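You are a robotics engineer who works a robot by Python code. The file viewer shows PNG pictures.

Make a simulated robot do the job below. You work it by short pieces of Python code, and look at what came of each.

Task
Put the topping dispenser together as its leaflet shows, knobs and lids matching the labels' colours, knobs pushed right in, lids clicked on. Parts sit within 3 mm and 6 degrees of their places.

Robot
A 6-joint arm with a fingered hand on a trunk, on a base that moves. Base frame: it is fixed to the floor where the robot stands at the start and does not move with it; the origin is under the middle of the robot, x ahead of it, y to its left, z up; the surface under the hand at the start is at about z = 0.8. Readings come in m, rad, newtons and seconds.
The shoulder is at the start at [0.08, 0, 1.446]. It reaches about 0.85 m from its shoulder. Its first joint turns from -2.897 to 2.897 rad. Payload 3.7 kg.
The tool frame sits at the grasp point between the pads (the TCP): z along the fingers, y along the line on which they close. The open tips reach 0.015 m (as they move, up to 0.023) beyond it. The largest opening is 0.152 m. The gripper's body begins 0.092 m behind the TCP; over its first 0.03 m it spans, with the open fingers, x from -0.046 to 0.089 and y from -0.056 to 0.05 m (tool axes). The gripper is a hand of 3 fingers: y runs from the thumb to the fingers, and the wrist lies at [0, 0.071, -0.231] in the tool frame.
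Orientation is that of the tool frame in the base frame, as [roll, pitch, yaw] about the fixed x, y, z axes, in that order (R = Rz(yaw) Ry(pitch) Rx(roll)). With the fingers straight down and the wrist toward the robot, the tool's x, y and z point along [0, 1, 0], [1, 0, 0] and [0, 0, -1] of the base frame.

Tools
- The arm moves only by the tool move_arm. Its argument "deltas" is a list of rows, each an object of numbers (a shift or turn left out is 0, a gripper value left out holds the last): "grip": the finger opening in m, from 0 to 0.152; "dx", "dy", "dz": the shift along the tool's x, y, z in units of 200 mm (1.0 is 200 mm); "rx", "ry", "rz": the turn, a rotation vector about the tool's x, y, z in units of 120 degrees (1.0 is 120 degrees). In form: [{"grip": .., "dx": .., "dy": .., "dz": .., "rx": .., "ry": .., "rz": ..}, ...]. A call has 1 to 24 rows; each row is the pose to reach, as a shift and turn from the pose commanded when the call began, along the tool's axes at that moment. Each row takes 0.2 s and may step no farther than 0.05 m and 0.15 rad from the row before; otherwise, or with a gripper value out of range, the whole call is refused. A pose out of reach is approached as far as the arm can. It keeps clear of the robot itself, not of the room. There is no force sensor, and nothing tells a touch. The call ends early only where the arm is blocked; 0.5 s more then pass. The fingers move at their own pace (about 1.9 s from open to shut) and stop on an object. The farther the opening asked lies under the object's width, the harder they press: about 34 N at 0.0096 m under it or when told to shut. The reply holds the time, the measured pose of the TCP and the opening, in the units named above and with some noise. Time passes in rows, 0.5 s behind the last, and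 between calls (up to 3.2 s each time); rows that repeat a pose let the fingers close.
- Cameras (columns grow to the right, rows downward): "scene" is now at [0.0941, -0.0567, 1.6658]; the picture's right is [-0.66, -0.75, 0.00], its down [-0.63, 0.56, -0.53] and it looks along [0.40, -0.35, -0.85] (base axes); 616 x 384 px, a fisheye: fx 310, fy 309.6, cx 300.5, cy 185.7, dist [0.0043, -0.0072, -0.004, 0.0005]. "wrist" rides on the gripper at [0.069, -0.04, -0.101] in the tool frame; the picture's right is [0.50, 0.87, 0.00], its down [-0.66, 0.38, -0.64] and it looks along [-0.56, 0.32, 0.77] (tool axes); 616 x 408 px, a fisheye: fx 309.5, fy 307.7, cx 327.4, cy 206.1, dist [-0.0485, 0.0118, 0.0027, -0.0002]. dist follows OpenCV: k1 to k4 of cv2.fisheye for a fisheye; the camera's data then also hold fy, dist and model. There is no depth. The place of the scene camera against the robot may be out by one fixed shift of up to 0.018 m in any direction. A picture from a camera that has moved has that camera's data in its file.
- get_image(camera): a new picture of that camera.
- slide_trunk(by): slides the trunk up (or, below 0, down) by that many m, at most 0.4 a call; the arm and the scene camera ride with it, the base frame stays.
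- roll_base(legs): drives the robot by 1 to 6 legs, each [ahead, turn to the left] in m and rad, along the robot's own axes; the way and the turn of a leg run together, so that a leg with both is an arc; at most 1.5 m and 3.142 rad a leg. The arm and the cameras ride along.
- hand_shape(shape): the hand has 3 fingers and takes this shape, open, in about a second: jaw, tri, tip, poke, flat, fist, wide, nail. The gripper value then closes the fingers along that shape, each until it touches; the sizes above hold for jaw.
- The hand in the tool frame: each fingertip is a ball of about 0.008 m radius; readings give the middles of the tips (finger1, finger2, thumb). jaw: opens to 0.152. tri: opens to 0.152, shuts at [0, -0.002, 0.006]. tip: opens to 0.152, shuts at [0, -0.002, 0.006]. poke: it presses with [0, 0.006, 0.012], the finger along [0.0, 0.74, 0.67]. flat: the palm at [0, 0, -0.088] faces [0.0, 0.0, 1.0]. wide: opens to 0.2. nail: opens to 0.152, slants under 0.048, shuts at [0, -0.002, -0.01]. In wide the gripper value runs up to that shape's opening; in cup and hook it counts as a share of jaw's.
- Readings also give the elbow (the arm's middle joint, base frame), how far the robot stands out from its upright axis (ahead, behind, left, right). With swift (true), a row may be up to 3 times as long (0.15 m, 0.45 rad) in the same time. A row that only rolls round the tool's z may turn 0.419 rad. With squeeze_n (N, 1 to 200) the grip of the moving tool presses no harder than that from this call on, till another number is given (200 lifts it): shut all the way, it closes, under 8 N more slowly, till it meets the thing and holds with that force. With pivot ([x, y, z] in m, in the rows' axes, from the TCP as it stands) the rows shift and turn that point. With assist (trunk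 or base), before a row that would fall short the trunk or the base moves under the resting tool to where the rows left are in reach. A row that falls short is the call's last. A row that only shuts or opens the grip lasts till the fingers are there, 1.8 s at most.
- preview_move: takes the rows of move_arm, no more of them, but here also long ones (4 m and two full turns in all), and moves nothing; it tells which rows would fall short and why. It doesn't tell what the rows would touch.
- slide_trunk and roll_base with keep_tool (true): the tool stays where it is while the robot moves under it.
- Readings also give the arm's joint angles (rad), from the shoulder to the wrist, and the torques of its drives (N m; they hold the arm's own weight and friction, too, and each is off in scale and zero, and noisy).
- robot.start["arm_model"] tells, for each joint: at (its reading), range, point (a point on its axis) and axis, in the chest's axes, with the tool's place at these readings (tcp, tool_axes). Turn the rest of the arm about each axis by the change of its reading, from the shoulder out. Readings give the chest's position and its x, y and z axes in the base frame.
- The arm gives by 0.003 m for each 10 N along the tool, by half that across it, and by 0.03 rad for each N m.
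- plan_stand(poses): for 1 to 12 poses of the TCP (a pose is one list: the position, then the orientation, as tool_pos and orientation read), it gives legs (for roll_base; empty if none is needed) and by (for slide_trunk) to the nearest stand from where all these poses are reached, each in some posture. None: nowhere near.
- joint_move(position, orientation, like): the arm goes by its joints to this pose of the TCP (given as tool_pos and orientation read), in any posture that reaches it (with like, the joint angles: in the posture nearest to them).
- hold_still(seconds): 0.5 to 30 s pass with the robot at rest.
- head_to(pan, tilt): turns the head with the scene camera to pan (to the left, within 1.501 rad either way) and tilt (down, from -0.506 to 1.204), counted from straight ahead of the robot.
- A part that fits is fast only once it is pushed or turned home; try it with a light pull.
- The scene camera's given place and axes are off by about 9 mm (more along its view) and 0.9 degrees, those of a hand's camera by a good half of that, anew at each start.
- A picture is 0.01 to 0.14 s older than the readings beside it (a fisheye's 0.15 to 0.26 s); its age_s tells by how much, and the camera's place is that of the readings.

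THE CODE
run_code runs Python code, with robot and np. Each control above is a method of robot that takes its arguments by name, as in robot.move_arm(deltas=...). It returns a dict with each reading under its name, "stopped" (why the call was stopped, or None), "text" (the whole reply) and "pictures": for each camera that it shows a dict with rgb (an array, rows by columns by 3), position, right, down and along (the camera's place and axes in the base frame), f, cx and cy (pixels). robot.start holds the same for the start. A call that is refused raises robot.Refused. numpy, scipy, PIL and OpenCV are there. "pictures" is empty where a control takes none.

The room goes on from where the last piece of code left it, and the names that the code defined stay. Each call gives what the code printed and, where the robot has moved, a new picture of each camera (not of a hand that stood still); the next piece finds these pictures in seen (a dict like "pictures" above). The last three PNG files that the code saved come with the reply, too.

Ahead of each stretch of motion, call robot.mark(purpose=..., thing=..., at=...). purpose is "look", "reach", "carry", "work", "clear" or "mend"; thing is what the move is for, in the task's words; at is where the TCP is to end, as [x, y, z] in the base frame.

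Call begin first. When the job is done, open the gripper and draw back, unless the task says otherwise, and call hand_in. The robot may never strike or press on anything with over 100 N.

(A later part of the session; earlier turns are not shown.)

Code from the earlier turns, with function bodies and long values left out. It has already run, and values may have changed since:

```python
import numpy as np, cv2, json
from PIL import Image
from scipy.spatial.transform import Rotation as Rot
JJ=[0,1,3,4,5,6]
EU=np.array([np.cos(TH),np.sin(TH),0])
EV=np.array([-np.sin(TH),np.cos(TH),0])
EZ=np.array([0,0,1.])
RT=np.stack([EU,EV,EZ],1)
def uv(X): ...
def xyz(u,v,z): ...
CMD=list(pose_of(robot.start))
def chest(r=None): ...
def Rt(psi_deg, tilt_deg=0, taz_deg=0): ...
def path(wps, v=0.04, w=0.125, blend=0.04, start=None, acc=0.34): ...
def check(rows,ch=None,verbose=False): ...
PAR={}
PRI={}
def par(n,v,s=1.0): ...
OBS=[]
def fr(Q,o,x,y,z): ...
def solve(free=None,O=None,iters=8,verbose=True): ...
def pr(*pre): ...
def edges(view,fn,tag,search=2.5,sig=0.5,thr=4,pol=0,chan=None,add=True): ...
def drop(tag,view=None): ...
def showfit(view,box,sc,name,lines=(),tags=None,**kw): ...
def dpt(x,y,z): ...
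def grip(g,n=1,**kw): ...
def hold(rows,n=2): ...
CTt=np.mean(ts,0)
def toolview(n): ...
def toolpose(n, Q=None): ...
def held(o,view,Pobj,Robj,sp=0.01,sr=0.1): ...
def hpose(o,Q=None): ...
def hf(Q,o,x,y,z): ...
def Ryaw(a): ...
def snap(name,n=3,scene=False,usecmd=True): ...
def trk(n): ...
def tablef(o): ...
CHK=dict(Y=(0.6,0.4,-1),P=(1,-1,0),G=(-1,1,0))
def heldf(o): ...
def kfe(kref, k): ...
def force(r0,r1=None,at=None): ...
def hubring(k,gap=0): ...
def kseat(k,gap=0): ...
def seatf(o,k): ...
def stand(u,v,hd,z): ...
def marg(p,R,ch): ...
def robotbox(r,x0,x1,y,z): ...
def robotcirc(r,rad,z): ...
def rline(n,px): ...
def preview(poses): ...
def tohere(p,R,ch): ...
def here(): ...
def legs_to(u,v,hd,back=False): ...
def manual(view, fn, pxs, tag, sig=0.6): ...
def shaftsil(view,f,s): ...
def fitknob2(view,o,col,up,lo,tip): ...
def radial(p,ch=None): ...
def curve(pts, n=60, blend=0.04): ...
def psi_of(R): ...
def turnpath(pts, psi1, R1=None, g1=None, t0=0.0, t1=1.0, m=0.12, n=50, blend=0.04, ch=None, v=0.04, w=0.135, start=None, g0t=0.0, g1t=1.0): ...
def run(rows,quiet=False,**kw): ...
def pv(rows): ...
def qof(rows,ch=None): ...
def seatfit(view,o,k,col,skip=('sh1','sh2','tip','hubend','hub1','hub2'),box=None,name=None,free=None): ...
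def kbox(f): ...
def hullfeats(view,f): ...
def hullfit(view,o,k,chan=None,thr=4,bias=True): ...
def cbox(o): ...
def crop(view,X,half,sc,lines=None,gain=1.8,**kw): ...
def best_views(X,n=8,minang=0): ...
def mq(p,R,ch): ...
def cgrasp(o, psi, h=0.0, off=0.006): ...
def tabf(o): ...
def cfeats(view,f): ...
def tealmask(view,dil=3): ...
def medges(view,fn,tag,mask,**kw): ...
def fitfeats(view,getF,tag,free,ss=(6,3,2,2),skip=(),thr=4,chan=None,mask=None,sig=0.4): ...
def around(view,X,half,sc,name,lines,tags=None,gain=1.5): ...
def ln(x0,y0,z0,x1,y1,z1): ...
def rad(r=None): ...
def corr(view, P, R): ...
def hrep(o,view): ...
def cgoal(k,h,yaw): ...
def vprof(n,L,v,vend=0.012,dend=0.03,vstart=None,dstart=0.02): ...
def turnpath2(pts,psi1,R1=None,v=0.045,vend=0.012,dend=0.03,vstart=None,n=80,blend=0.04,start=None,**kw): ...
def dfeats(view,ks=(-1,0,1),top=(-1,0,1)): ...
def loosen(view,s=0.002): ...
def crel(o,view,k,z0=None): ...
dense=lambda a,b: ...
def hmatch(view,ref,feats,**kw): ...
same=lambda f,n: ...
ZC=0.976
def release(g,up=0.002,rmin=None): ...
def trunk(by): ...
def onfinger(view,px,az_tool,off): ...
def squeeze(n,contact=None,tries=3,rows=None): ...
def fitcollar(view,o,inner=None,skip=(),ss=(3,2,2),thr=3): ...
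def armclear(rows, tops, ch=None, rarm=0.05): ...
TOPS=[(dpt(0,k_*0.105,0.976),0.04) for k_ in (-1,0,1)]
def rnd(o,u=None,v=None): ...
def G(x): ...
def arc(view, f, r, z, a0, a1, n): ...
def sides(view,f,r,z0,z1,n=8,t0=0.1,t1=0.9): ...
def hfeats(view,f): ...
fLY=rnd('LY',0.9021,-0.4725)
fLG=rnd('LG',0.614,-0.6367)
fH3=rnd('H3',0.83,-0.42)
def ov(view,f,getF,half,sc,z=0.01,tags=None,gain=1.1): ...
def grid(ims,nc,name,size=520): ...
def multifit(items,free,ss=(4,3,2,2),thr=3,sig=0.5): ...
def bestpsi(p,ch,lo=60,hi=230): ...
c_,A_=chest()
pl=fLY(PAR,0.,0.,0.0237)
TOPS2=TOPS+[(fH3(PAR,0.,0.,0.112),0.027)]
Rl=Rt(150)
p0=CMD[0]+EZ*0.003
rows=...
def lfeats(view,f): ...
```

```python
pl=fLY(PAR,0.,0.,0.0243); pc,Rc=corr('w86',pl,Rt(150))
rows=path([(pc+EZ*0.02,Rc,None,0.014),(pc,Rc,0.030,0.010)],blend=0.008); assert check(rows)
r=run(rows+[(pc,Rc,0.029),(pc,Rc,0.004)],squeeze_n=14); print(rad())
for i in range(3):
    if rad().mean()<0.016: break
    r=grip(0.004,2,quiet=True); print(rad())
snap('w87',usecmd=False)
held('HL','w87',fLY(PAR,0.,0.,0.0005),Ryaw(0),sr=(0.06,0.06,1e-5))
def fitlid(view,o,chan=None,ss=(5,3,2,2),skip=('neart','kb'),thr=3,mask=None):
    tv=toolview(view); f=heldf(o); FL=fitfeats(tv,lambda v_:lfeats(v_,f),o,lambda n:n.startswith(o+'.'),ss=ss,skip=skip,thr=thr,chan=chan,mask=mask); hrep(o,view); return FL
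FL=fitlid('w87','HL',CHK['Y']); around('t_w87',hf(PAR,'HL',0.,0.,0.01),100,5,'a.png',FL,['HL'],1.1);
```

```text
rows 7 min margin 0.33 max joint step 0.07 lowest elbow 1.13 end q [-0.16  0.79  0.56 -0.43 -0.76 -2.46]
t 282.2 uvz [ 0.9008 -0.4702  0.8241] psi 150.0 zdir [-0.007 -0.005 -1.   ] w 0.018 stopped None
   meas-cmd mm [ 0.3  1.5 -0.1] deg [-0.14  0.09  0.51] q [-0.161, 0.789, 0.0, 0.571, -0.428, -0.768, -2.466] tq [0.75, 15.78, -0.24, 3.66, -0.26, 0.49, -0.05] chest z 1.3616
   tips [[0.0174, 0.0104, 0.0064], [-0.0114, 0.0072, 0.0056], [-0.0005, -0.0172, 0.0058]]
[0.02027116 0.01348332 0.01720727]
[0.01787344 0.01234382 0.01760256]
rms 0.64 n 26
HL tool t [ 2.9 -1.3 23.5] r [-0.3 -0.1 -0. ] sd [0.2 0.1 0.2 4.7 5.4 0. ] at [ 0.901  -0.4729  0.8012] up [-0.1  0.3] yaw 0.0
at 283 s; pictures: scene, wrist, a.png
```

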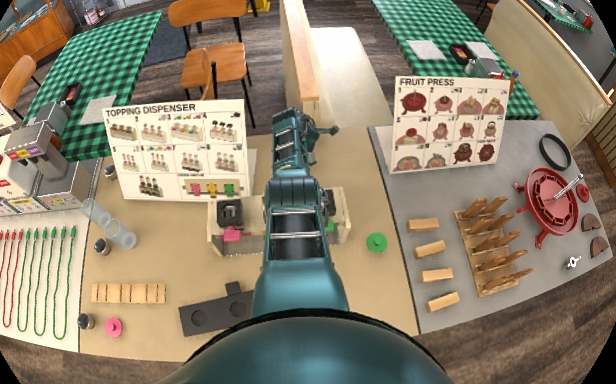

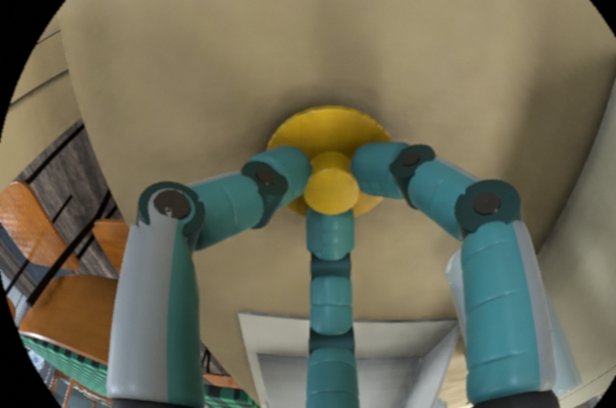

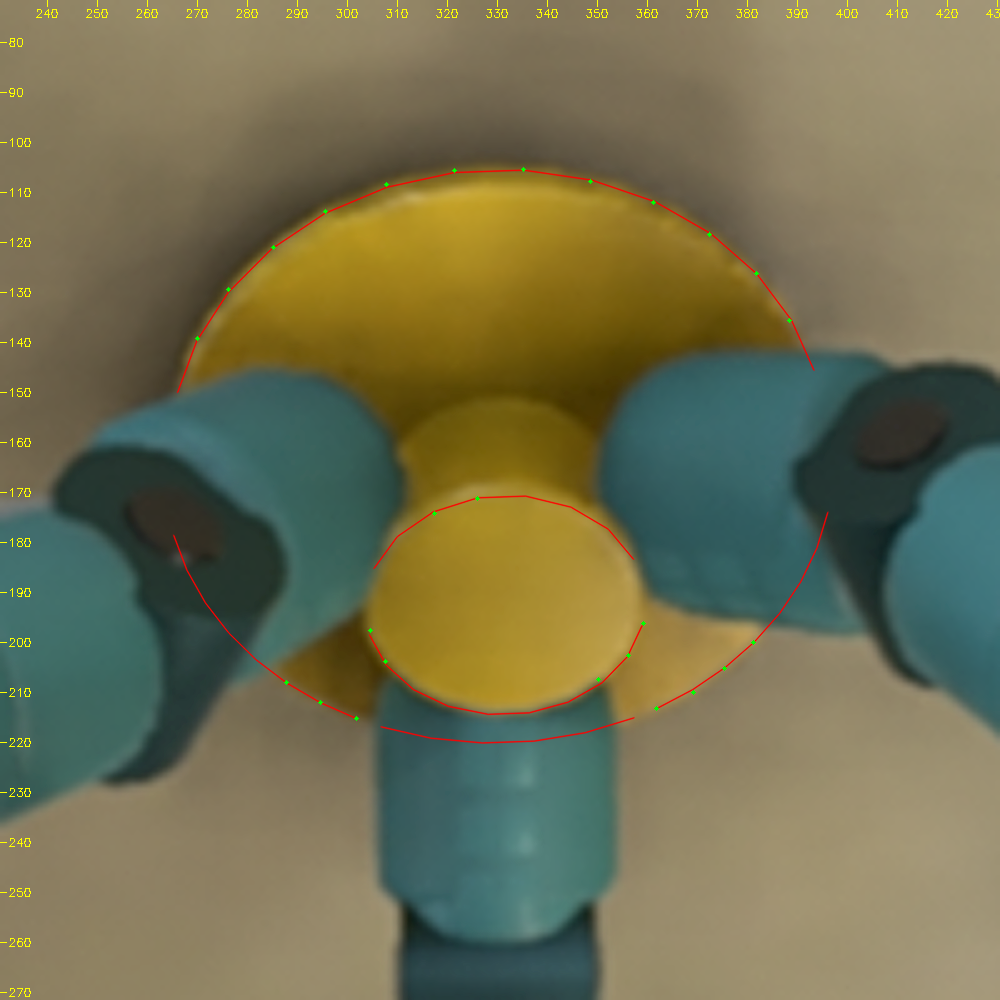

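```python
Pl=xyz(0.55,-0.535,PAR['zT']); Rl=Rt(122); t_,Rh_=hpose('HL'); tgt=Pl-Rl@t_+EZ*0.0005
p0=CMD[0].copy()
rows=turnpath2([p0+EZ*0.09,xyz(0.80,-0.50,1.015),xyz(0.60,-0.535,1.015),tgt+EZ*0.08,tgt],122,Rl,t0=0.1,t1=0.62,m=0.04,blend=[0.04,0.05,0.05,0.04],vend=0.008,dend=0.035,vstart=0.02,n=100)
check(rows); print(armclear(rows,TOPS2)); pv(rows)
for (p_,R_,g_),q_ in zip(rows,qof(rows)): print(uv(p_),round(psi_of(R_)),np.round(RT.T@R_[:,2],2),np.round(q_[JJ],2))
```

```text
psi 149.5 -> 122 max tilt 2.0
rows 20 min margin 0.04 max joint step 0.25 lowest elbow 1.02 end q [ 0.15 -0.28  2.11 -0.41 -1.26 -2.49]
(0.044, array([ 0.9005, -0.4717,  0.8279]), array([ 0.8017, -0.4065,  0.9136]))
preview: every row is in reach
fingertips at the last pose, as now bent (base frame): [[0.355, -0.666, 0.819], [0.382, -0.662, 0.82], [0.377, -0.687, 0.819]]
[ 0.9005 -0.4717  0.8279] 150 [-0.01 -0.   -1.  ] [-0.16  0.78  0.6  -0.42 -0.78 -2.47]
[ 0.9005 -0.4717  0.841 ] 150 [-0.01 -0.   -1.  ] [-0.16  0.75  0.7  -0.39 -0.86 -2.52]
[ 0.9005 -0.4717  0.8737] 150 [-0.01 -0.   -1.  ] [-0.16  0.72  0.89 -0.35 -1.   -2.59]
[ 0.8909 -0.4744  0.9168] 147 [-0.01 -0.   -1.  ] [-0.16  0.69  1.12 -0.35 -1.2  -2.61]
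[ 0.8637 -0.482   0.9511] 143 [-0. -0. -1.] [-0.14  0.63  1.36 -0.36 -1.39 -2.62]
[ 0.8328 -0.4908  0.982 ] 139 [-0. -0. -1.] [-0.13  0.59  1.57 -0.38 -1.56 -2.64]
[ 0.7966 -0.4997  1.0061] 135 [-0. -0. -1.] [-0.11  0.54  1.77 -0.41 -1.71 -2.67]
[ 0.7539 -0.5081  1.0149] 131 [-0. -0. -1.] [-0.08  0.47  1.95 -0.44 -1.82 -2.69]
[ 0.7099 -0.5158  1.015 ] 128 [-0. -0. -1.] [-0.05  0.38  2.11 -0.48 -1.9  -2.7 ]
[ 0.6659 -0.5235  1.015 ] 124 [ 0.03 -0.01 -1.  ] [-0.01  0.28  2.29 -0.51 -1.94 -2.7 ]
[ 0.6223 -0.5307  1.0108] 122 [ 0.03 -0.01 -1.  ] [ 0.04  0.18  2.42 -0.5  -1.97 -2.74]
[ 0.5879 -0.534   0.9838] 122 [ 0.01 -0.01 -1.  ] [ 0.1   0.05  2.47 -0.45 -1.9  -2.73]
[ 0.5686 -0.5333  0.9437] 122 [ 0. -0. -1.] [ 0.12 -0.09  2.43 -0.41 -1.73 -2.67]
[ 0.5549 -0.5326  0.9015] 122 [ 0.  0. -1.] [ 0.14 -0.21  2.35 -0.4  -1.55 -2.61]
[ 0.5518 -0.5324  0.8687] 122 [ 0.  0. -1.] [ 0.15 -0.25  2.25 -0.4  -1.42 -2.56]
[ 0.5518 -0.5324  0.8493] 122 [ 0.  0. -1.] [ 0.15 -0.27  2.19 -0.4  -1.35 -2.53]
[ 0.5518 -0.5324  0.8377] 122 [ 0.  0. -1.] [ 0.15 -0.28  2.15 -0.41 -1.3  -2.51]
[ 0.5518 -0.5324  0.831 ] 122 [ 0.  0. -1.] [ 0.15 -0.28  2.13 -0.41 -1.28 -2.5 ]
[ 0.5518 -0.5324  0.827 ] 122 [ 0.  0. -1.] [ 0.15 -0.28  2.11 -0.41 -1.26 -2.49]
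[ 0.5518 -0.5324  0.8257] 122 [ 0.  0. -1.] [ 0.15 -0.28  2.11 -0.41 -1.26 -2.49]
at 283 s; pictures: scene, wrist
```

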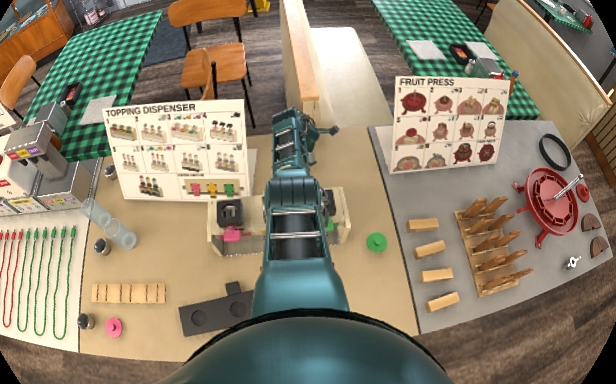

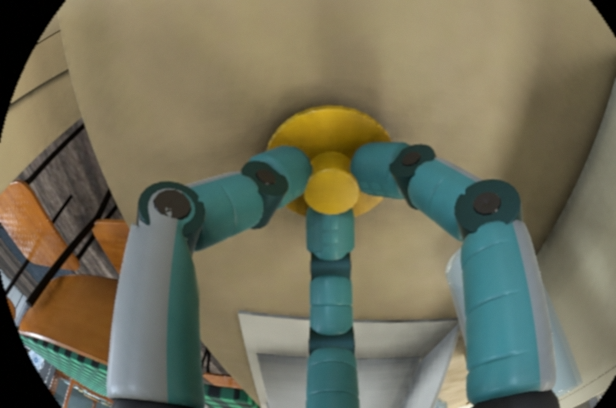

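```python
robot.mark(purpose='carry',thing='yellow lid',at=[float(x) for x in tgt])
r=run(hold(rows,2)); snap('w88',usecmd=False); print(rad())
FL=fitlid('w88','HL',CHK['Y']); around('t_w88',hf(PAR,'HL',0.,0.,0.01),100,4,'a.png',FL,['HL'],1.1);
```

```text
t 287.7 uvz [ 0.5521 -0.5326  0.8253] psi 122.3 zdir [ 0.002  0.001 -1.   ] w 0.0171 stopped None
   meas-cmd mm [ 0.3 -0.2 -0.4] deg [ 0.03 -0.12  0.26] q [0.141, -0.284, 0.0, 2.11, -0.415, -1.258, -2.489] tq [0.33, 1.79, -0.39, 4.82, -0.31, 0.31, -0.1] chest z 1.3616
   tips [[0.0155, 0.0089, 0.0057], [-0.0116, 0.0064, 0.006], [-0.0003, -0.0176, 0.0058]]
[0.01787344 0.0132484  0.01760256]
rms 1.26 n 27
  off t_w88 HL [-0.6 -0.8 -0.3  2. ]
HL tool t [ 2.  -0.8 25.2] r [1.4 0.3 0. ] sd [0.2 0.1 0.3 4.6 5.7 0. ] at [ 0.551  -0.5339  0.8006] up [-1.  -1.4] yaw -27.8
at 288 s; pictures: scene, wrist, a.png
```

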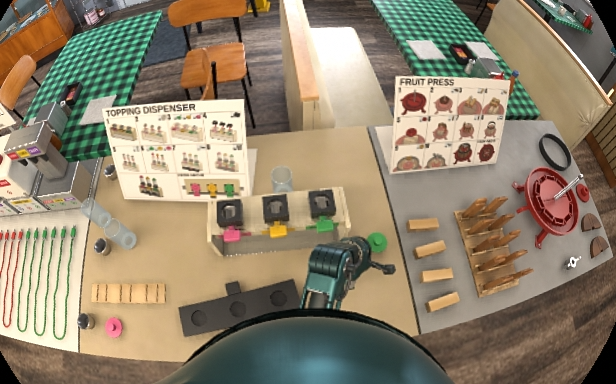

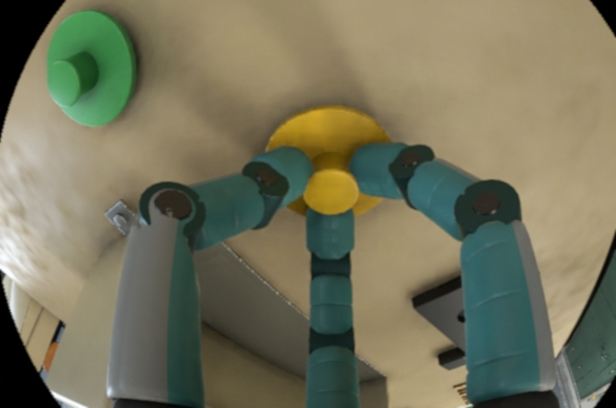

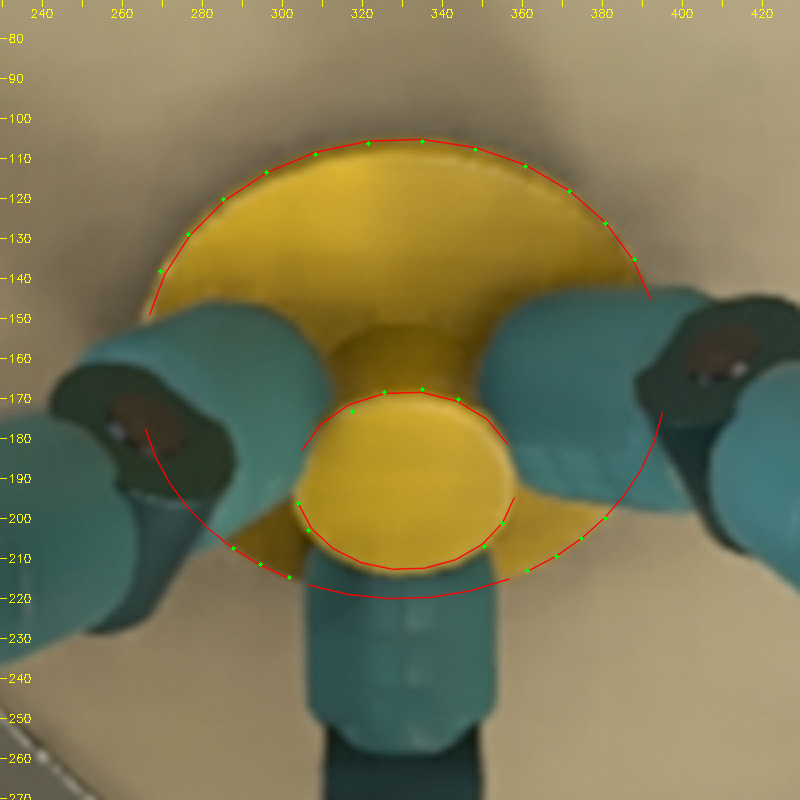

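```python
PAR['LY.u'],PAR['LY.v']=0.551,-0.534; PRI['LY.u']=(0.551,0.02); PRI['LY.v']=(-0.534,0.02); drop('LYe')
multifit([('w88',fLG,lfeats,'LGe',CHK['G'],('neart','kt','kb','ktf'))],lambda n:n[:3]=='LG.',ss=(8,4,2)); pr('LG.')
robot.mark(purpose='clear',thing='yellow lid',at=[float(x) for x in CMD[0]+EZ*0.115])
release(0.034,0.0)
r=trunk(0.115)
c_,A_=chest(); ph=fH3(PAR,0.,0.,0.112-0.008)
print([(ps,mq(ph,Rt(ps),(c_,A_))) for ps in (120,130,140,150,160)])
robot.mark(purpose='reach',thing='clear hopper',at=[float(x) for x in ph])
p0=CMD[0].copy(); Rh3=Rt(150)
rows=turnpath2([xyz(0.585,-0.52,1.008),xyz(0.76,-0.43,1.008),ph+EZ*0.04],150,Rh3,g1=0.070,t0=0.2,t1=0.9,m=0.04,blend=[0.04,0.04],vend=0.015,vstart=0.025)
assert check(rows); pv(rows)
for p_,R_,g_ in rows: print(uv(p_),round(psi_of(R_)),np.round(RT.T@R_[:,2],2),round(g_,3))
```

```text
rms 1.02 n 35
LG.u=620.1(0.1)  LG.v=-641.0(0.1)
released [0.02934706 0.02607221 0.02690297]
t 291.1 uvz [ 0.5509 -0.5329  0.9402] psi 122.3 zdir [ 0.002  0.001 -1.   ] w 0.0343 stopped None
   meas-cmd mm [-0.8 -0.5 -0.5] deg [ 0.03 -0.12  0.26] q [0.143, -0.284, 0.0, 2.108, -0.414, -1.257, -2.489] tq [0.19, 1.53, 0.06, 4.99, -0.29, 0.33, -0.13] chest z 1.4751
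   tips [[0.0217, 0.0131, 0.006], [-0.0226, 0.013, 0.0056], [-0.0007, -0.0251, 0.0059]]
[(120, 0.73), (130, 0.78), (140, 0.74), (150, 0.58), (160, 0.35)]
psi 122.0 -> 150 max tilt 0.0
rows 12 min margin 0.34 max joint step 0.18 lowest elbow 1.13 end q [-0.3   0.35  1.39 -0.4  -1.16 -2.5 ]
preview: every row is in reach
fingertips at the last pose, as now bent (base frame): [[0.623, -0.627, 0.94], [0.655, -0.597, 0.94], [0.665, -0.64, 0.94]]
[ 0.5537 -0.5317  0.9446] 122 [ 0.  0. -1.] 0.034
[ 0.5607 -0.5291  0.9587] 122 [ 0.  0. -1.] 0.036
[ 0.5777 -0.5225  0.9895] 122 [ 0.  0. -1.] 0.04
[ 0.6138 -0.5052  1.0076] 126 [ 0.  0. -1.] 0.045
[ 0.6539 -0.4846  1.008 ] 131 [ 0.  0. -1.] 0.05
[ 0.694  -0.4639  1.008 ] 137 [ 0.  0. -1.] 0.054
[ 0.7341 -0.4433  1.0074] 142 [ 0.  0. -1.] 0.059
[ 0.7698 -0.4244  0.9907] 147 [ 0.  0. -1.] 0.064
[ 0.7874 -0.4146  0.967 ] 150 [ 0.  0. -1.] 0.067
[ 0.7962 -0.4096  0.9538] 150 [ 0.  0. -1.] 0.069
[ 0.8003 -0.4073  0.9476] 150 [ 0.  0. -1.] 0.07
[ 0.8017 -0.4065  0.9456] 150 [ 0.  0. -1.] 0.07
at 291 s; pictures: scene, wrist
```

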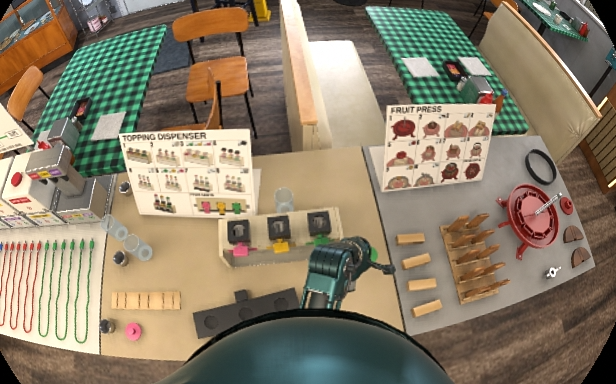

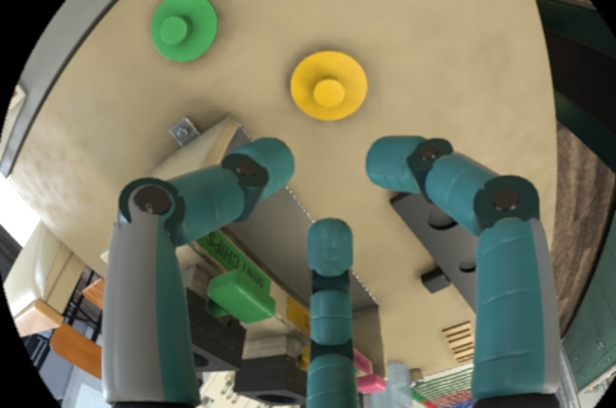

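```python
snap('w89',usecmd=False)
multifit([('w89',fLY,lfeats,'LYe',CHK['Y'],('neart','kt','kb','ktf')),('w89',fLG,lfeats,'LGe',CHK['G'],('neart','kt','kb','ktf'))],lambda n:n[:3] in ('LG.','LY.'),ss=(5,3,2)); pr('LY.','LG.')
Rh3=Rt(159)
rows=turnpath2([xyz(0.585,-0.52,1.008),xyz(0.77,-0.425,1.008),ph+EZ*0.035],159,Rh3,g1=0.067,t0=0.2,t1=0.92,m=0.04,blend=[0.04,0.04],vend=0.015,vstart=0.025)
assert check(rows)
r=run(hold(rows,2)); snap('w90',usecmd=False)
multifit([('w90',fH3,hfeats,'H3e',(-1,0,1),())],lambda n:n in ('H3.u','H3.v'),ss=(5,3,2)); pr('H3.u','H3.v'); trk('w90')
around('w90',fH3(PAR,0.,0.,0.08),130,4,'a.png',list(hfeats('w90',fH3).values()),['H3e'],1.1);
```

```text
rms 1.17 n 64
LY.u=548.9(0.1)  LY.v=-535.4(0.1)
LG.u=618.2(0.1)  LG.v=-640.1(0.2)
psi 122.0 -> 159 max tilt 0.0
rows 13 min margin 0.28 max joint step 0.17 lowest elbow 1.13 end q [-0.27  0.33  1.4  -0.3  -1.09 -2.68]
t 294.2 uvz [ 0.8021 -0.4052  0.9418] psi 159.1 zdir [ 0.002  0.    -1.   ] w 0.0656 stopped None
   meas-cmd mm [0.4 1.3 1.2] deg [ 0.02 -0.11  0.1 ] q [-0.276, 0.333, 0.0, 1.396, -0.295, -1.089, -2.677] tq [0.48, 10.74, -0.33, 4.89, -0.22, 0.48, -0.12] chest z 1.4751
   tips [[0.0363, 0.0214, 0.0061], [-0.0364, 0.0208, 0.0056], [-0.0001, -0.0418, 0.0075]]
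rms 1.23 n 54
H3.u=802.0(0.1)
H3.v=-407.0(0.2)
w90 true-cmd [0.63 2.5  1.17] [ 1.8 -2.8  1.3]
at 294 s; pictures: scene, wrist, a.png
```

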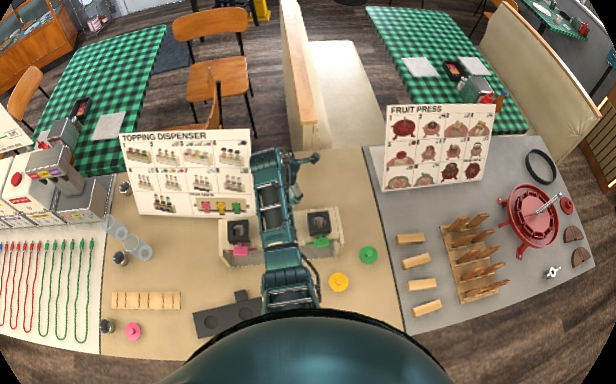

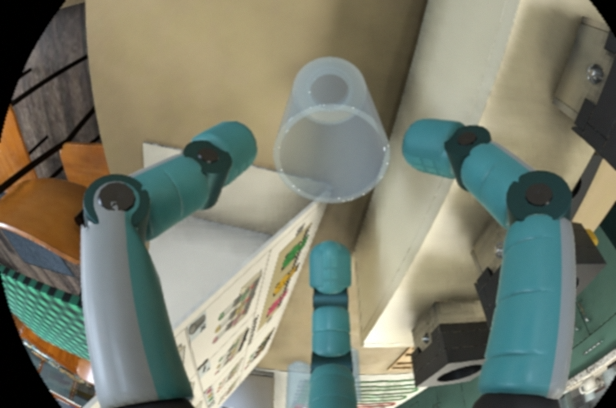

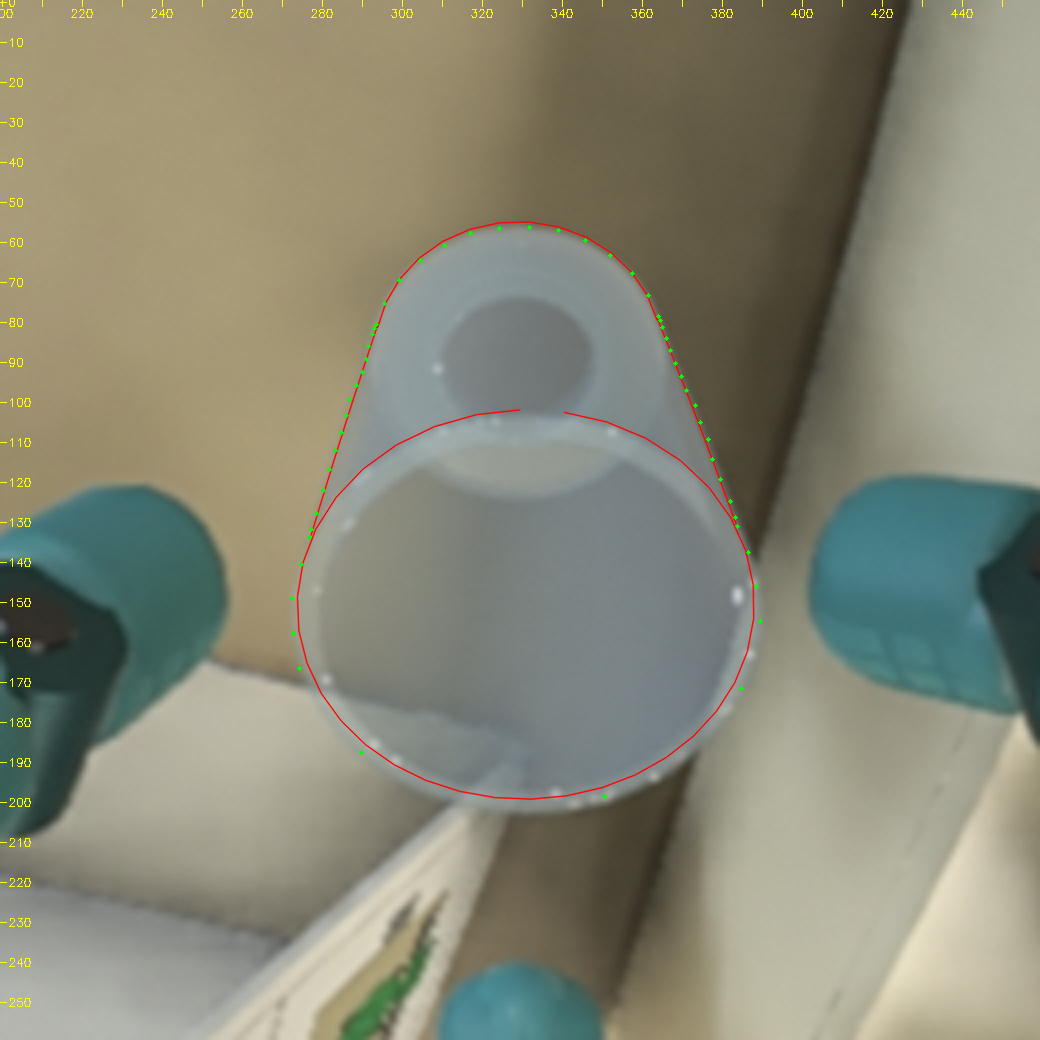

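```python
items=[('w90',fH3,hfeats,'H3e',(-1,0,1),()),('w46',fH3,hfeats,'H3e',(-1,0,1),()),('w51',fH3,hfeats,'H3e',(-1,0,1),()),('w20',fH3,hfeats,'H3e',(-1,0,1),('sh',)),('w25',fH3,hfeats,'H3e',(-1,0,1),('sh',))]
PAR['Hp.z1']=0.1135; drop('H3e')
for v_ in ('w90','w46','w51','w20','w25'): loosen(v_,0.0012)
multifit(items,lambda n:n in ('H3.u','H3.v','Hp.z1','Hp.R','Hp.z0') or n[:5] in ('w90.t','w46.t','w51.t'),ss=(3,2,2),thr=1.5); pr('H3.u','H3.v','Hp.','w90.t','w46.t','w51.t')
around('w90',fH3(PAR,0.,0.,0.08),90,6,'a.png',list(hfeats('w90',fH3).values())+[arc('w90',fH3,0.015,0.0,0,360,30),arc('w90',fH3,0.015,0.013,0,360,30),arc('w90',fH3,0.0248,0.0135,0,360,30)],['H3e'],1.1);
```

```text
rms 0.82 n 279
H3.u=801.5(0.4)
H3.v=-406.4(0.3)
Hp.R=27.2(0.1)  Hp.z0=10.5(0.6)  Hp.z1=111.8(0.4)  Hp.sr=17.8(0.0)
w90.t0=-0.3(0.4)  w90.t1=0.5(0.3)  w90.t2=-2.8(0.5)
w46.t0=-0.8(0.5)  w46.t1=-0.4(0.7)  w46.t2=-0.1(0.7)
w51.t0=0.2(0.5)  w51.t1=-3.5(0.8)  w51.t2=0.7(0.4)
at 294 s; pictures: a.png
```

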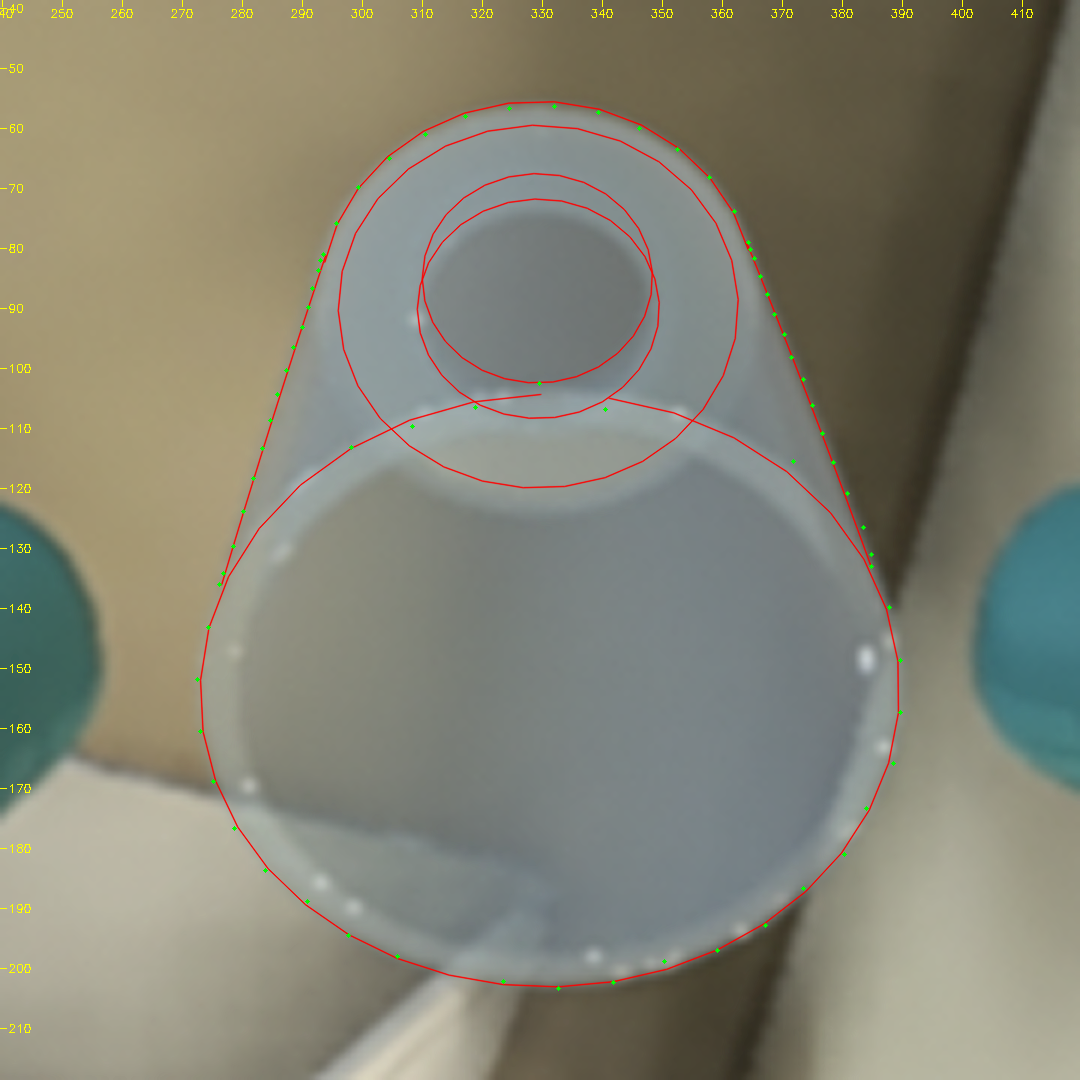

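```python
for v_ in ('w90','w46','w51'):
    for i in range(3): PRI[f'{v_}.t{i}']=(0,0.0006)
multifit(items,lambda n:n in ('H3.u','H3.v','Hp.z1','Hp.R','Hp.z0') or n[:5] in ('w90.t','w46.t','w51.t'),ss=(2,2),thr=1.5); pr('H3.u','H3.v','Hp.','w90.t'); trk('w90')
ph=fH3(PAR,0.,0.,PAR['Hp.z1']-0.008); pc,Rc=corr('w90',ph,Rh3); pc=pc+EV*0.0006
rows=path([(pc+EZ*0.02,Rc,None,0.012),(pc,Rc,0.064,0.010)],blend=0.008); assert check(rows)
r=run(hold(rows,1)); snap('w91',usecmd=False)
multifit([('w91',fH3,hfeats,'H3e',(-1,0,1),())],lambda n:n[:5]=='w91.t',ss=(5,3,2),thr=1.5); P_,R_=toolpose('w91'); print('true-goal',(P_-ph)@RT*1000); pr('w91.t')
around('w91',fH3(PAR,0.,0.,0.08),130,4,'a.png',list(hfeats('w91',fH3).values()),['H3e'],1.1);
```

```text
rms 0.87 n 275
H3.u=801.5(0.3)
H3.v=-406.4(0.2)
Hp.R=27.3(0.1)  Hp.z0=11.4(0.5)  Hp.z1=112.0(0.3)  Hp.sr=17.8(0.0)
w90.t0=-0.2(0.3)  w90.t1=0.2(0.2)  w90.t2=-1.9(0.4)
w90 true-cmd [ 0.34  2.64 -0.78] [ 1.8 -2.8  1.3]
rows 7 min margin 0.32 max joint step 0.04 lowest elbow 1.16 end q [-0.27  0.34  1.26 -0.32 -0.97 -2.64]
t 295.9 uvz [ 0.8009 -0.4065  0.9071] psi 159.1 zdir [ 0.002  0.    -1.   ] w 0.0634 stopped None
   meas-cmd mm [-0.3  2.   0.8] deg [ 0.13 -0.27  0.18] q [-0.272, 0.333, 0.0, 1.265, -0.316, -0.963, -2.635] tq [0.21, 10.3, -0.47, 5.05, -0.32, 0.58, -0.05] chest z 1.4751
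   tips [[0.0345, 0.0198, 0.0056], [-0.035, 0.0199, 0.0062], [-0.0003, -0.0408, 0.0055]]
rms 0.57 n 68
true-goal [0.40677532 1.17523959 1.48758069]
w91.t0=0.7(0.1)  w91.t1=0.1(0.1)  w91.t2=-0.7(0.2)
at 296 s; pictures: scene, wrist, a.png
```

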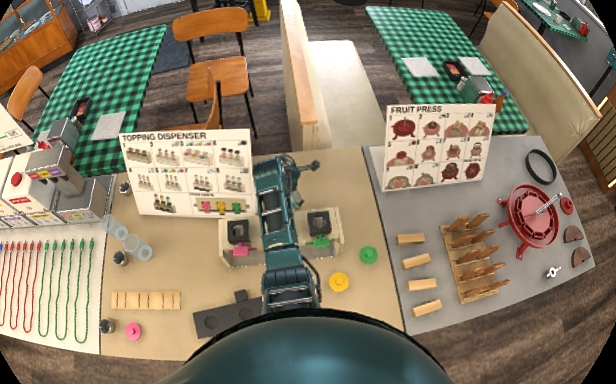

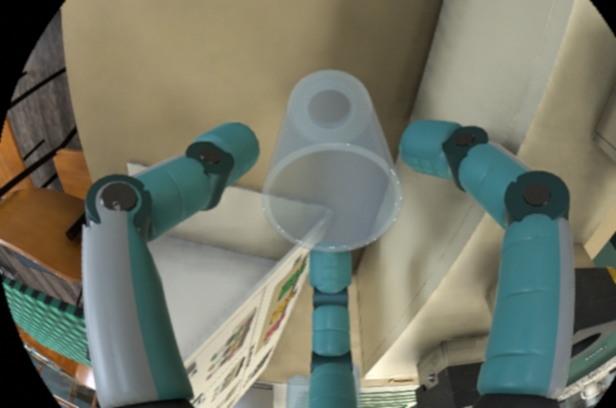

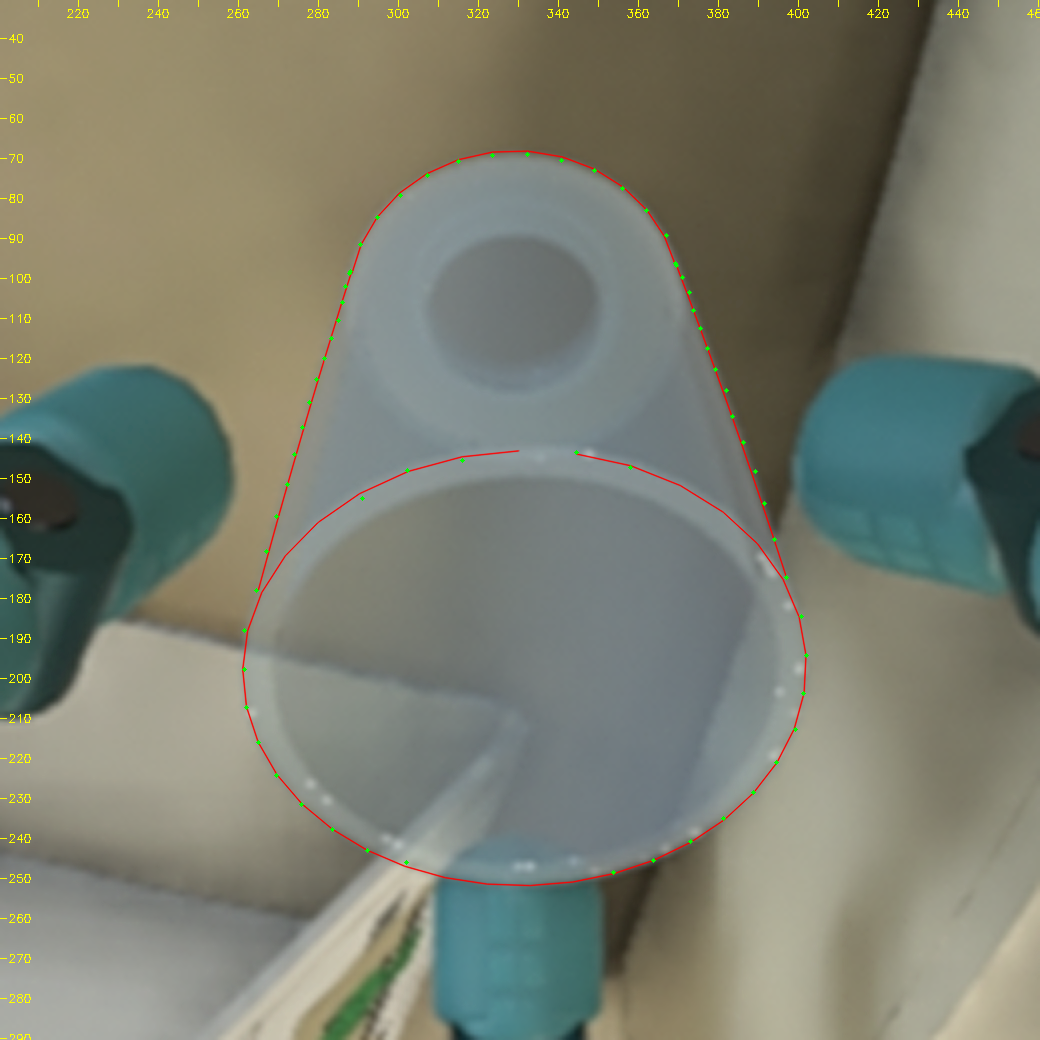

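```python
par('Hp.br',0.0147,0.003); par('Hp.bz',0.0155,0.004)
def hfeats(view,f):
    F=dict(top=arc(view,f,'Hp.R','Hp.z1',0,350,36),sh=arc(view,f,'Hp.R','Hp.z0',-75,75,14),bore=arc(view,f,'Hp.br','Hp.bz',-100,100,14))
    F['s1'],F['s2']=sides(view,f,'Hp.R','Hp.z0','Hp.z1',14,0.06,0.94); return F
drop('bore'); 
for it in range(3):
    drop('bore'); edges('w91',arc('w91',fH3,'Hp.br','Hp.bz',-100,100,14),'bore',search=3,thr=1.5); edges('w90',arc('w90',fH3,'Hp.br','Hp.bz',-80,80,12),'bore',search=3,thr=1.5); solve(lambda n:n in ('Hp.br','Hp.bz'),[o for o in OBS if o['tag']=='bore'],verbose=it==2)
pr('Hp.')
pc=CMD[0]-(P_-ph)
r=run([(pc,CMD[1],0.058),(pc,CMD[1],0.058),(pc,CMD[1],0.046)],squeeze_n=14); print(rad())
for i in range(3):
    if rad().mean()<0.0340: break
    r=grip(0.046,2,quiet=True); print(rad())
snap('w92',usecmd=False)
held('HH','w92',fH3(PAR,0.,0.,0.0005),Ryaw(0),sr=(0.06,0.06,1e-5))
def fithop(view,o,ss=(5,3,2,2),skip=(),chan=None,thr=1.5):
    tv=toolview(view); f=heldf(o); mk=tealmask(view,2)
    for i,s in enumerate(ss):
        drop(o,tv); F={k:v for k,v in hfeats(tv,f).items() if k not in skip}
        for k,fn in F.items(): medges(tv,fn,o,mk,search=s,thr=thr,chan=(None if k=='bore' else chan),sig=0.4)
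        solve(lambda n:n.startswith(o+'.'),[x for x in OBS if x['tag']==o and x['view']==tv],verbose=i==len(ss)-1)
    hrep(o,view); return list(F.values())
FL=fithop('w92','HH',chan=(-1,0,1)); around('t_w92',hf(PAR,'HH',0.,0.,0.07),110,5,'a.png',FL,['HH'],1.1);
```

```text
rms 0.42 n 26
Hp.R=27.3(0.1)  Hp.z0=11.4(0.5)  Hp.z1=112.0(0.3)  Hp.sr=17.8(0.0)  Hp.br=14.0(0.2)  Hp.bz=15.2(0.8)
t 297.1 uvz [ 0.8004 -0.4072  0.9048] psi 159.1 zdir [ 0.002  0.    -1.   ] w 0.0526 stopped None
   meas-cmd mm [-0.4  2.4 -0.1] deg [ 0.13 -0.27  0.18] q [-0.271, 0.33, 0.0, 1.265, -0.316, -0.96, -2.637] tq [0.4, 11.6, -0.19, 4.55, -0.27, 0.65, -0.12] chest z 1.4751
   tips [[0.0279, 0.0157, 0.005], [-0.0293, 0.0167, 0.0065], [-0.0008, -0.0329, 0.0059]]
[0.03201406 0.03372506 0.03290973]
rms 0.69 n 69
HH tool t [ -0.4  -1.3 103.4] r [ 0.8 -0.4 -0. ] sd [0.1 0.1 0.2 2.  1.5 0. ] at [ 0.8027 -0.4064  0.8018] up [-0.4 -0.8] yaw -0.0
at 297 s; pictures: scene, wrist, a.png
```

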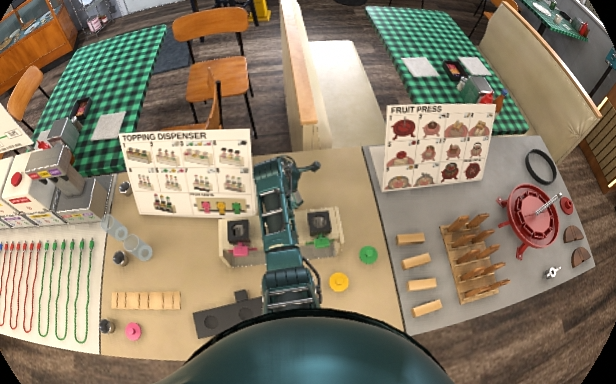

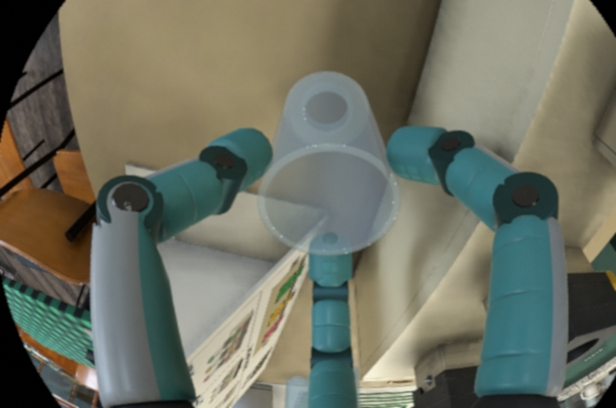

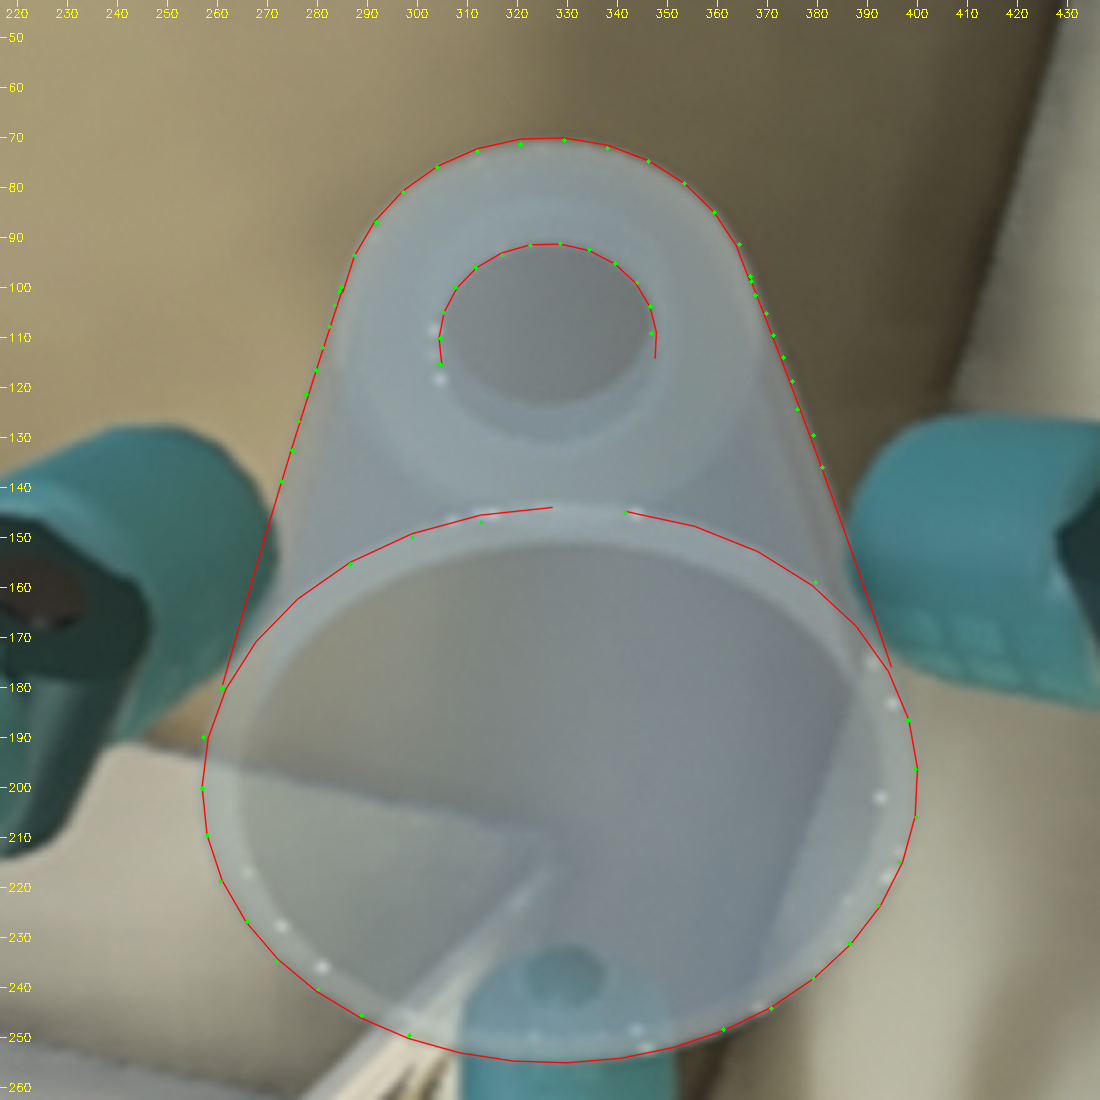

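```python
def upright(o,P,psi):
    # tool pose that holds round thing o upright with its origin at P
    t,Rh=hpose(o); R=Rt(psi); a=R@Rh[:,2]; ax=np.cross(a,EZ); R=Rot.from_rotvec(ax/max(np.linalg.norm(ax),1e-9)*np.arcsin(np.linalg.norm(ax))).as_matrix()@R
    return P-R@t,R
c_,A_=chest()
print([(ps,mq(*upright('HH',dpt(0,-0.105,ZC+0.015),ps),(c_,A_))) for ps in (120,130,135,140,145,150)])
tgt,Rk=upright('HH',dpt(0,-0.105,ZC+0.005),143)
robot.mark(purpose='carry',thing='clear hopper',at=[float(x) for x in tgt-EZ*0.016])
p0=CMD[0].copy()
rows=turnpath2([p0+EZ*0.15,xyz(0.765,-0.432,1.098),tgt+EZ*0.014,tgt],psi_of(Rk),Rk,t0=0.2,t1=0.85,m=0.04,blend=[0.04,0.03,0.01],vend=0.008,dend=0.03,vstart=0.015,v=0.04,n=100)
assert check(rows); pv(rows); t_,Rh_=hpose('HH')
for p_,R_,g_ in rows: print(uv(p_+R_@t_),round(psi_of(R_)),np.round(RT.T@R_[:,2],2))
```

```text
[(120, 0.1), (130, 0.16), (135, 0.18), (140, 0.2), (145, 0.15), (150, 0.08)]
psi 158.9 -> 143.0 max tilt 0.0
rows 14 min margin 0.18 max joint step 0.15 lowest elbow 1.15 end q [-0.09  0.19  2.21 -0.33 -1.76 -2.81]
preview: every row is in reach
fingertips at the last pose, as now bent (base frame): [[0.476, -0.668, 1.08], [0.521, -0.634, 1.078], [0.528, -0.691, 1.079]]
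[ 0.8019 -0.4099  0.8041] 159 [-0. -0. -1.]
[ 0.8019 -0.4099  0.8138] 159 [-0. -0. -1.]
[ 0.8019 -0.4099  0.8384] 159 [-0. -0. -1.]
[ 0.8019 -0.41    0.8778] 158 [-0. -0. -1.]
[ 0.8016 -0.4103  0.9173] 155 [-0. -0. -1.]
[ 0.7944 -0.415   0.9556] 152 [-0.01 -0.01 -1.  ]
[ 0.7721 -0.4292  0.9845] 149 [-0.01 -0.01 -1.  ]
[ 0.7405 -0.45    0.9947] 146 [-0.01 -0.01 -1.  ]
[ 0.711  -0.4697  0.9948] 143 [-0.01 -0.01 -1.  ]
[ 0.693  -0.4816  0.9949] 143 [-0.01 -0.01 -1.  ]
[ 0.6828 -0.4883  0.9928] 143 [-0.01 -0.01 -1.  ]
[ 0.6813 -0.4893  0.9863] 143 [-0.01 -0.01 -1.  ]
[ 0.6813 -0.4893  0.9823] 143 [-0.01 -0.01 -1.  ]
[ 0.6813 -0.4893  0.981 ] 143 [-0.01 -0.01 -1.  ]
at 297 s; pictures: scene, wrist
```

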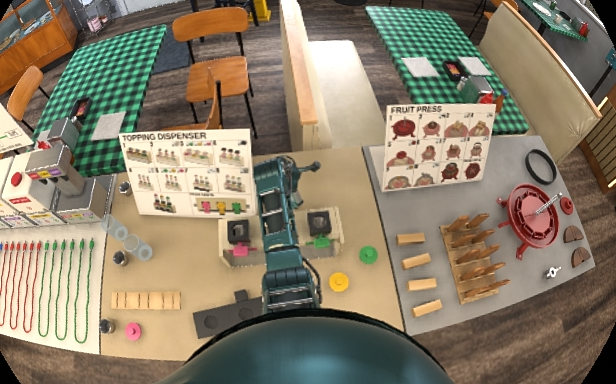

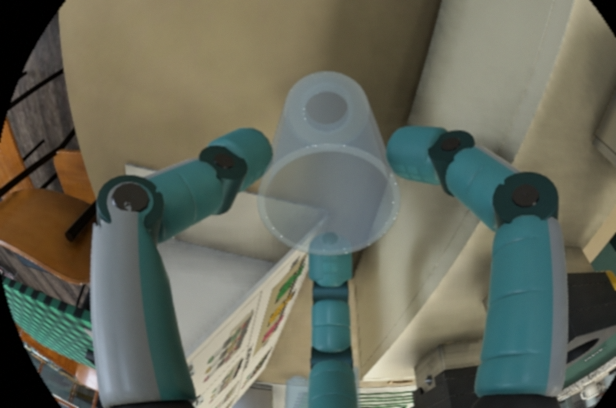

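```python
r=run(hold(rows,3)); snap('w93',usecmd=False); print(rad())
def seatC(k):
    o=f'SC{k}'; par(o+'.x',0,0.0005); par(o+'.y',0,0.0005); par(o+'.z',0,0.0003); par(o+'.a',0,0.012)
    def f(Q,x,y,z):
        x,y,z=np.broadcast_arrays(x,y,z); c,s=np.cos(Q[o+'.a']+np.pi/2),np.sin(Q[o+'.a']+np.pi/2)
        return fr(Q,'D',c*x-s*y+Q[o+'.x'],s*x+c*y+Q[o+'.y']+k*Q['D.pitch'],z+ZC+Q[o+'.z'])
    return f
fSC={k_:seatC(k_) for k_ in (-1,0,1)}
FL=fithop('w93','HH',ss=(3,2,2),skip=('bore',))
im1=showfit('w93',(250,20,420,200),5,None,list(cfeats('w93',fSC[-1]).values()),sharp=0.4,gain=1.3); im2=showfit('t_w93',(250,20,420,200),5,None,FL+[arc('t_w93',heldf('HH'),'Hp.br','Hp.bz',-180,180,30)],['HH'],sharp=0.4,gain=1.3)
Image.fromarray(np.hstack([im1,im2])).save('a.png')
```

```text
t 300.6 uvz [ 0.6804 -0.4858  1.083 ] psi 143.1 zdir [-0.004 -0.012 -1.   ] w 0.052 stopped None
   meas-cmd mm [-0.4  1.8 -1.4] deg [-0.03 -0.25  0.06] q [-0.086, 0.18, 0.0, 2.21, -0.33, -1.747, -2.808] tq [0.43, 8.46, -0.29, 4.17, -0.2, 0.59, -0.04] chest z 1.4751
   tips [[0.0279, 0.0157, 0.005], [-0.0293, 0.0167, 0.0065], [-0.0008, -0.0329, 0.0059]]
[0.03201406 0.03372506 0.03290973]
rms 0.92 n 53
HH tool t [ -0.2  -1.3 102.8] r [ 0.8 -0.3 -0. ] sd [0.2 0.1 0.3 1.9 1.9 0. ] at [ 0.6816 -0.4876  0.9806] up [-0.2 -0. ] yaw -16.1
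at 301 s; pictures: scene, wrist, a.png
```

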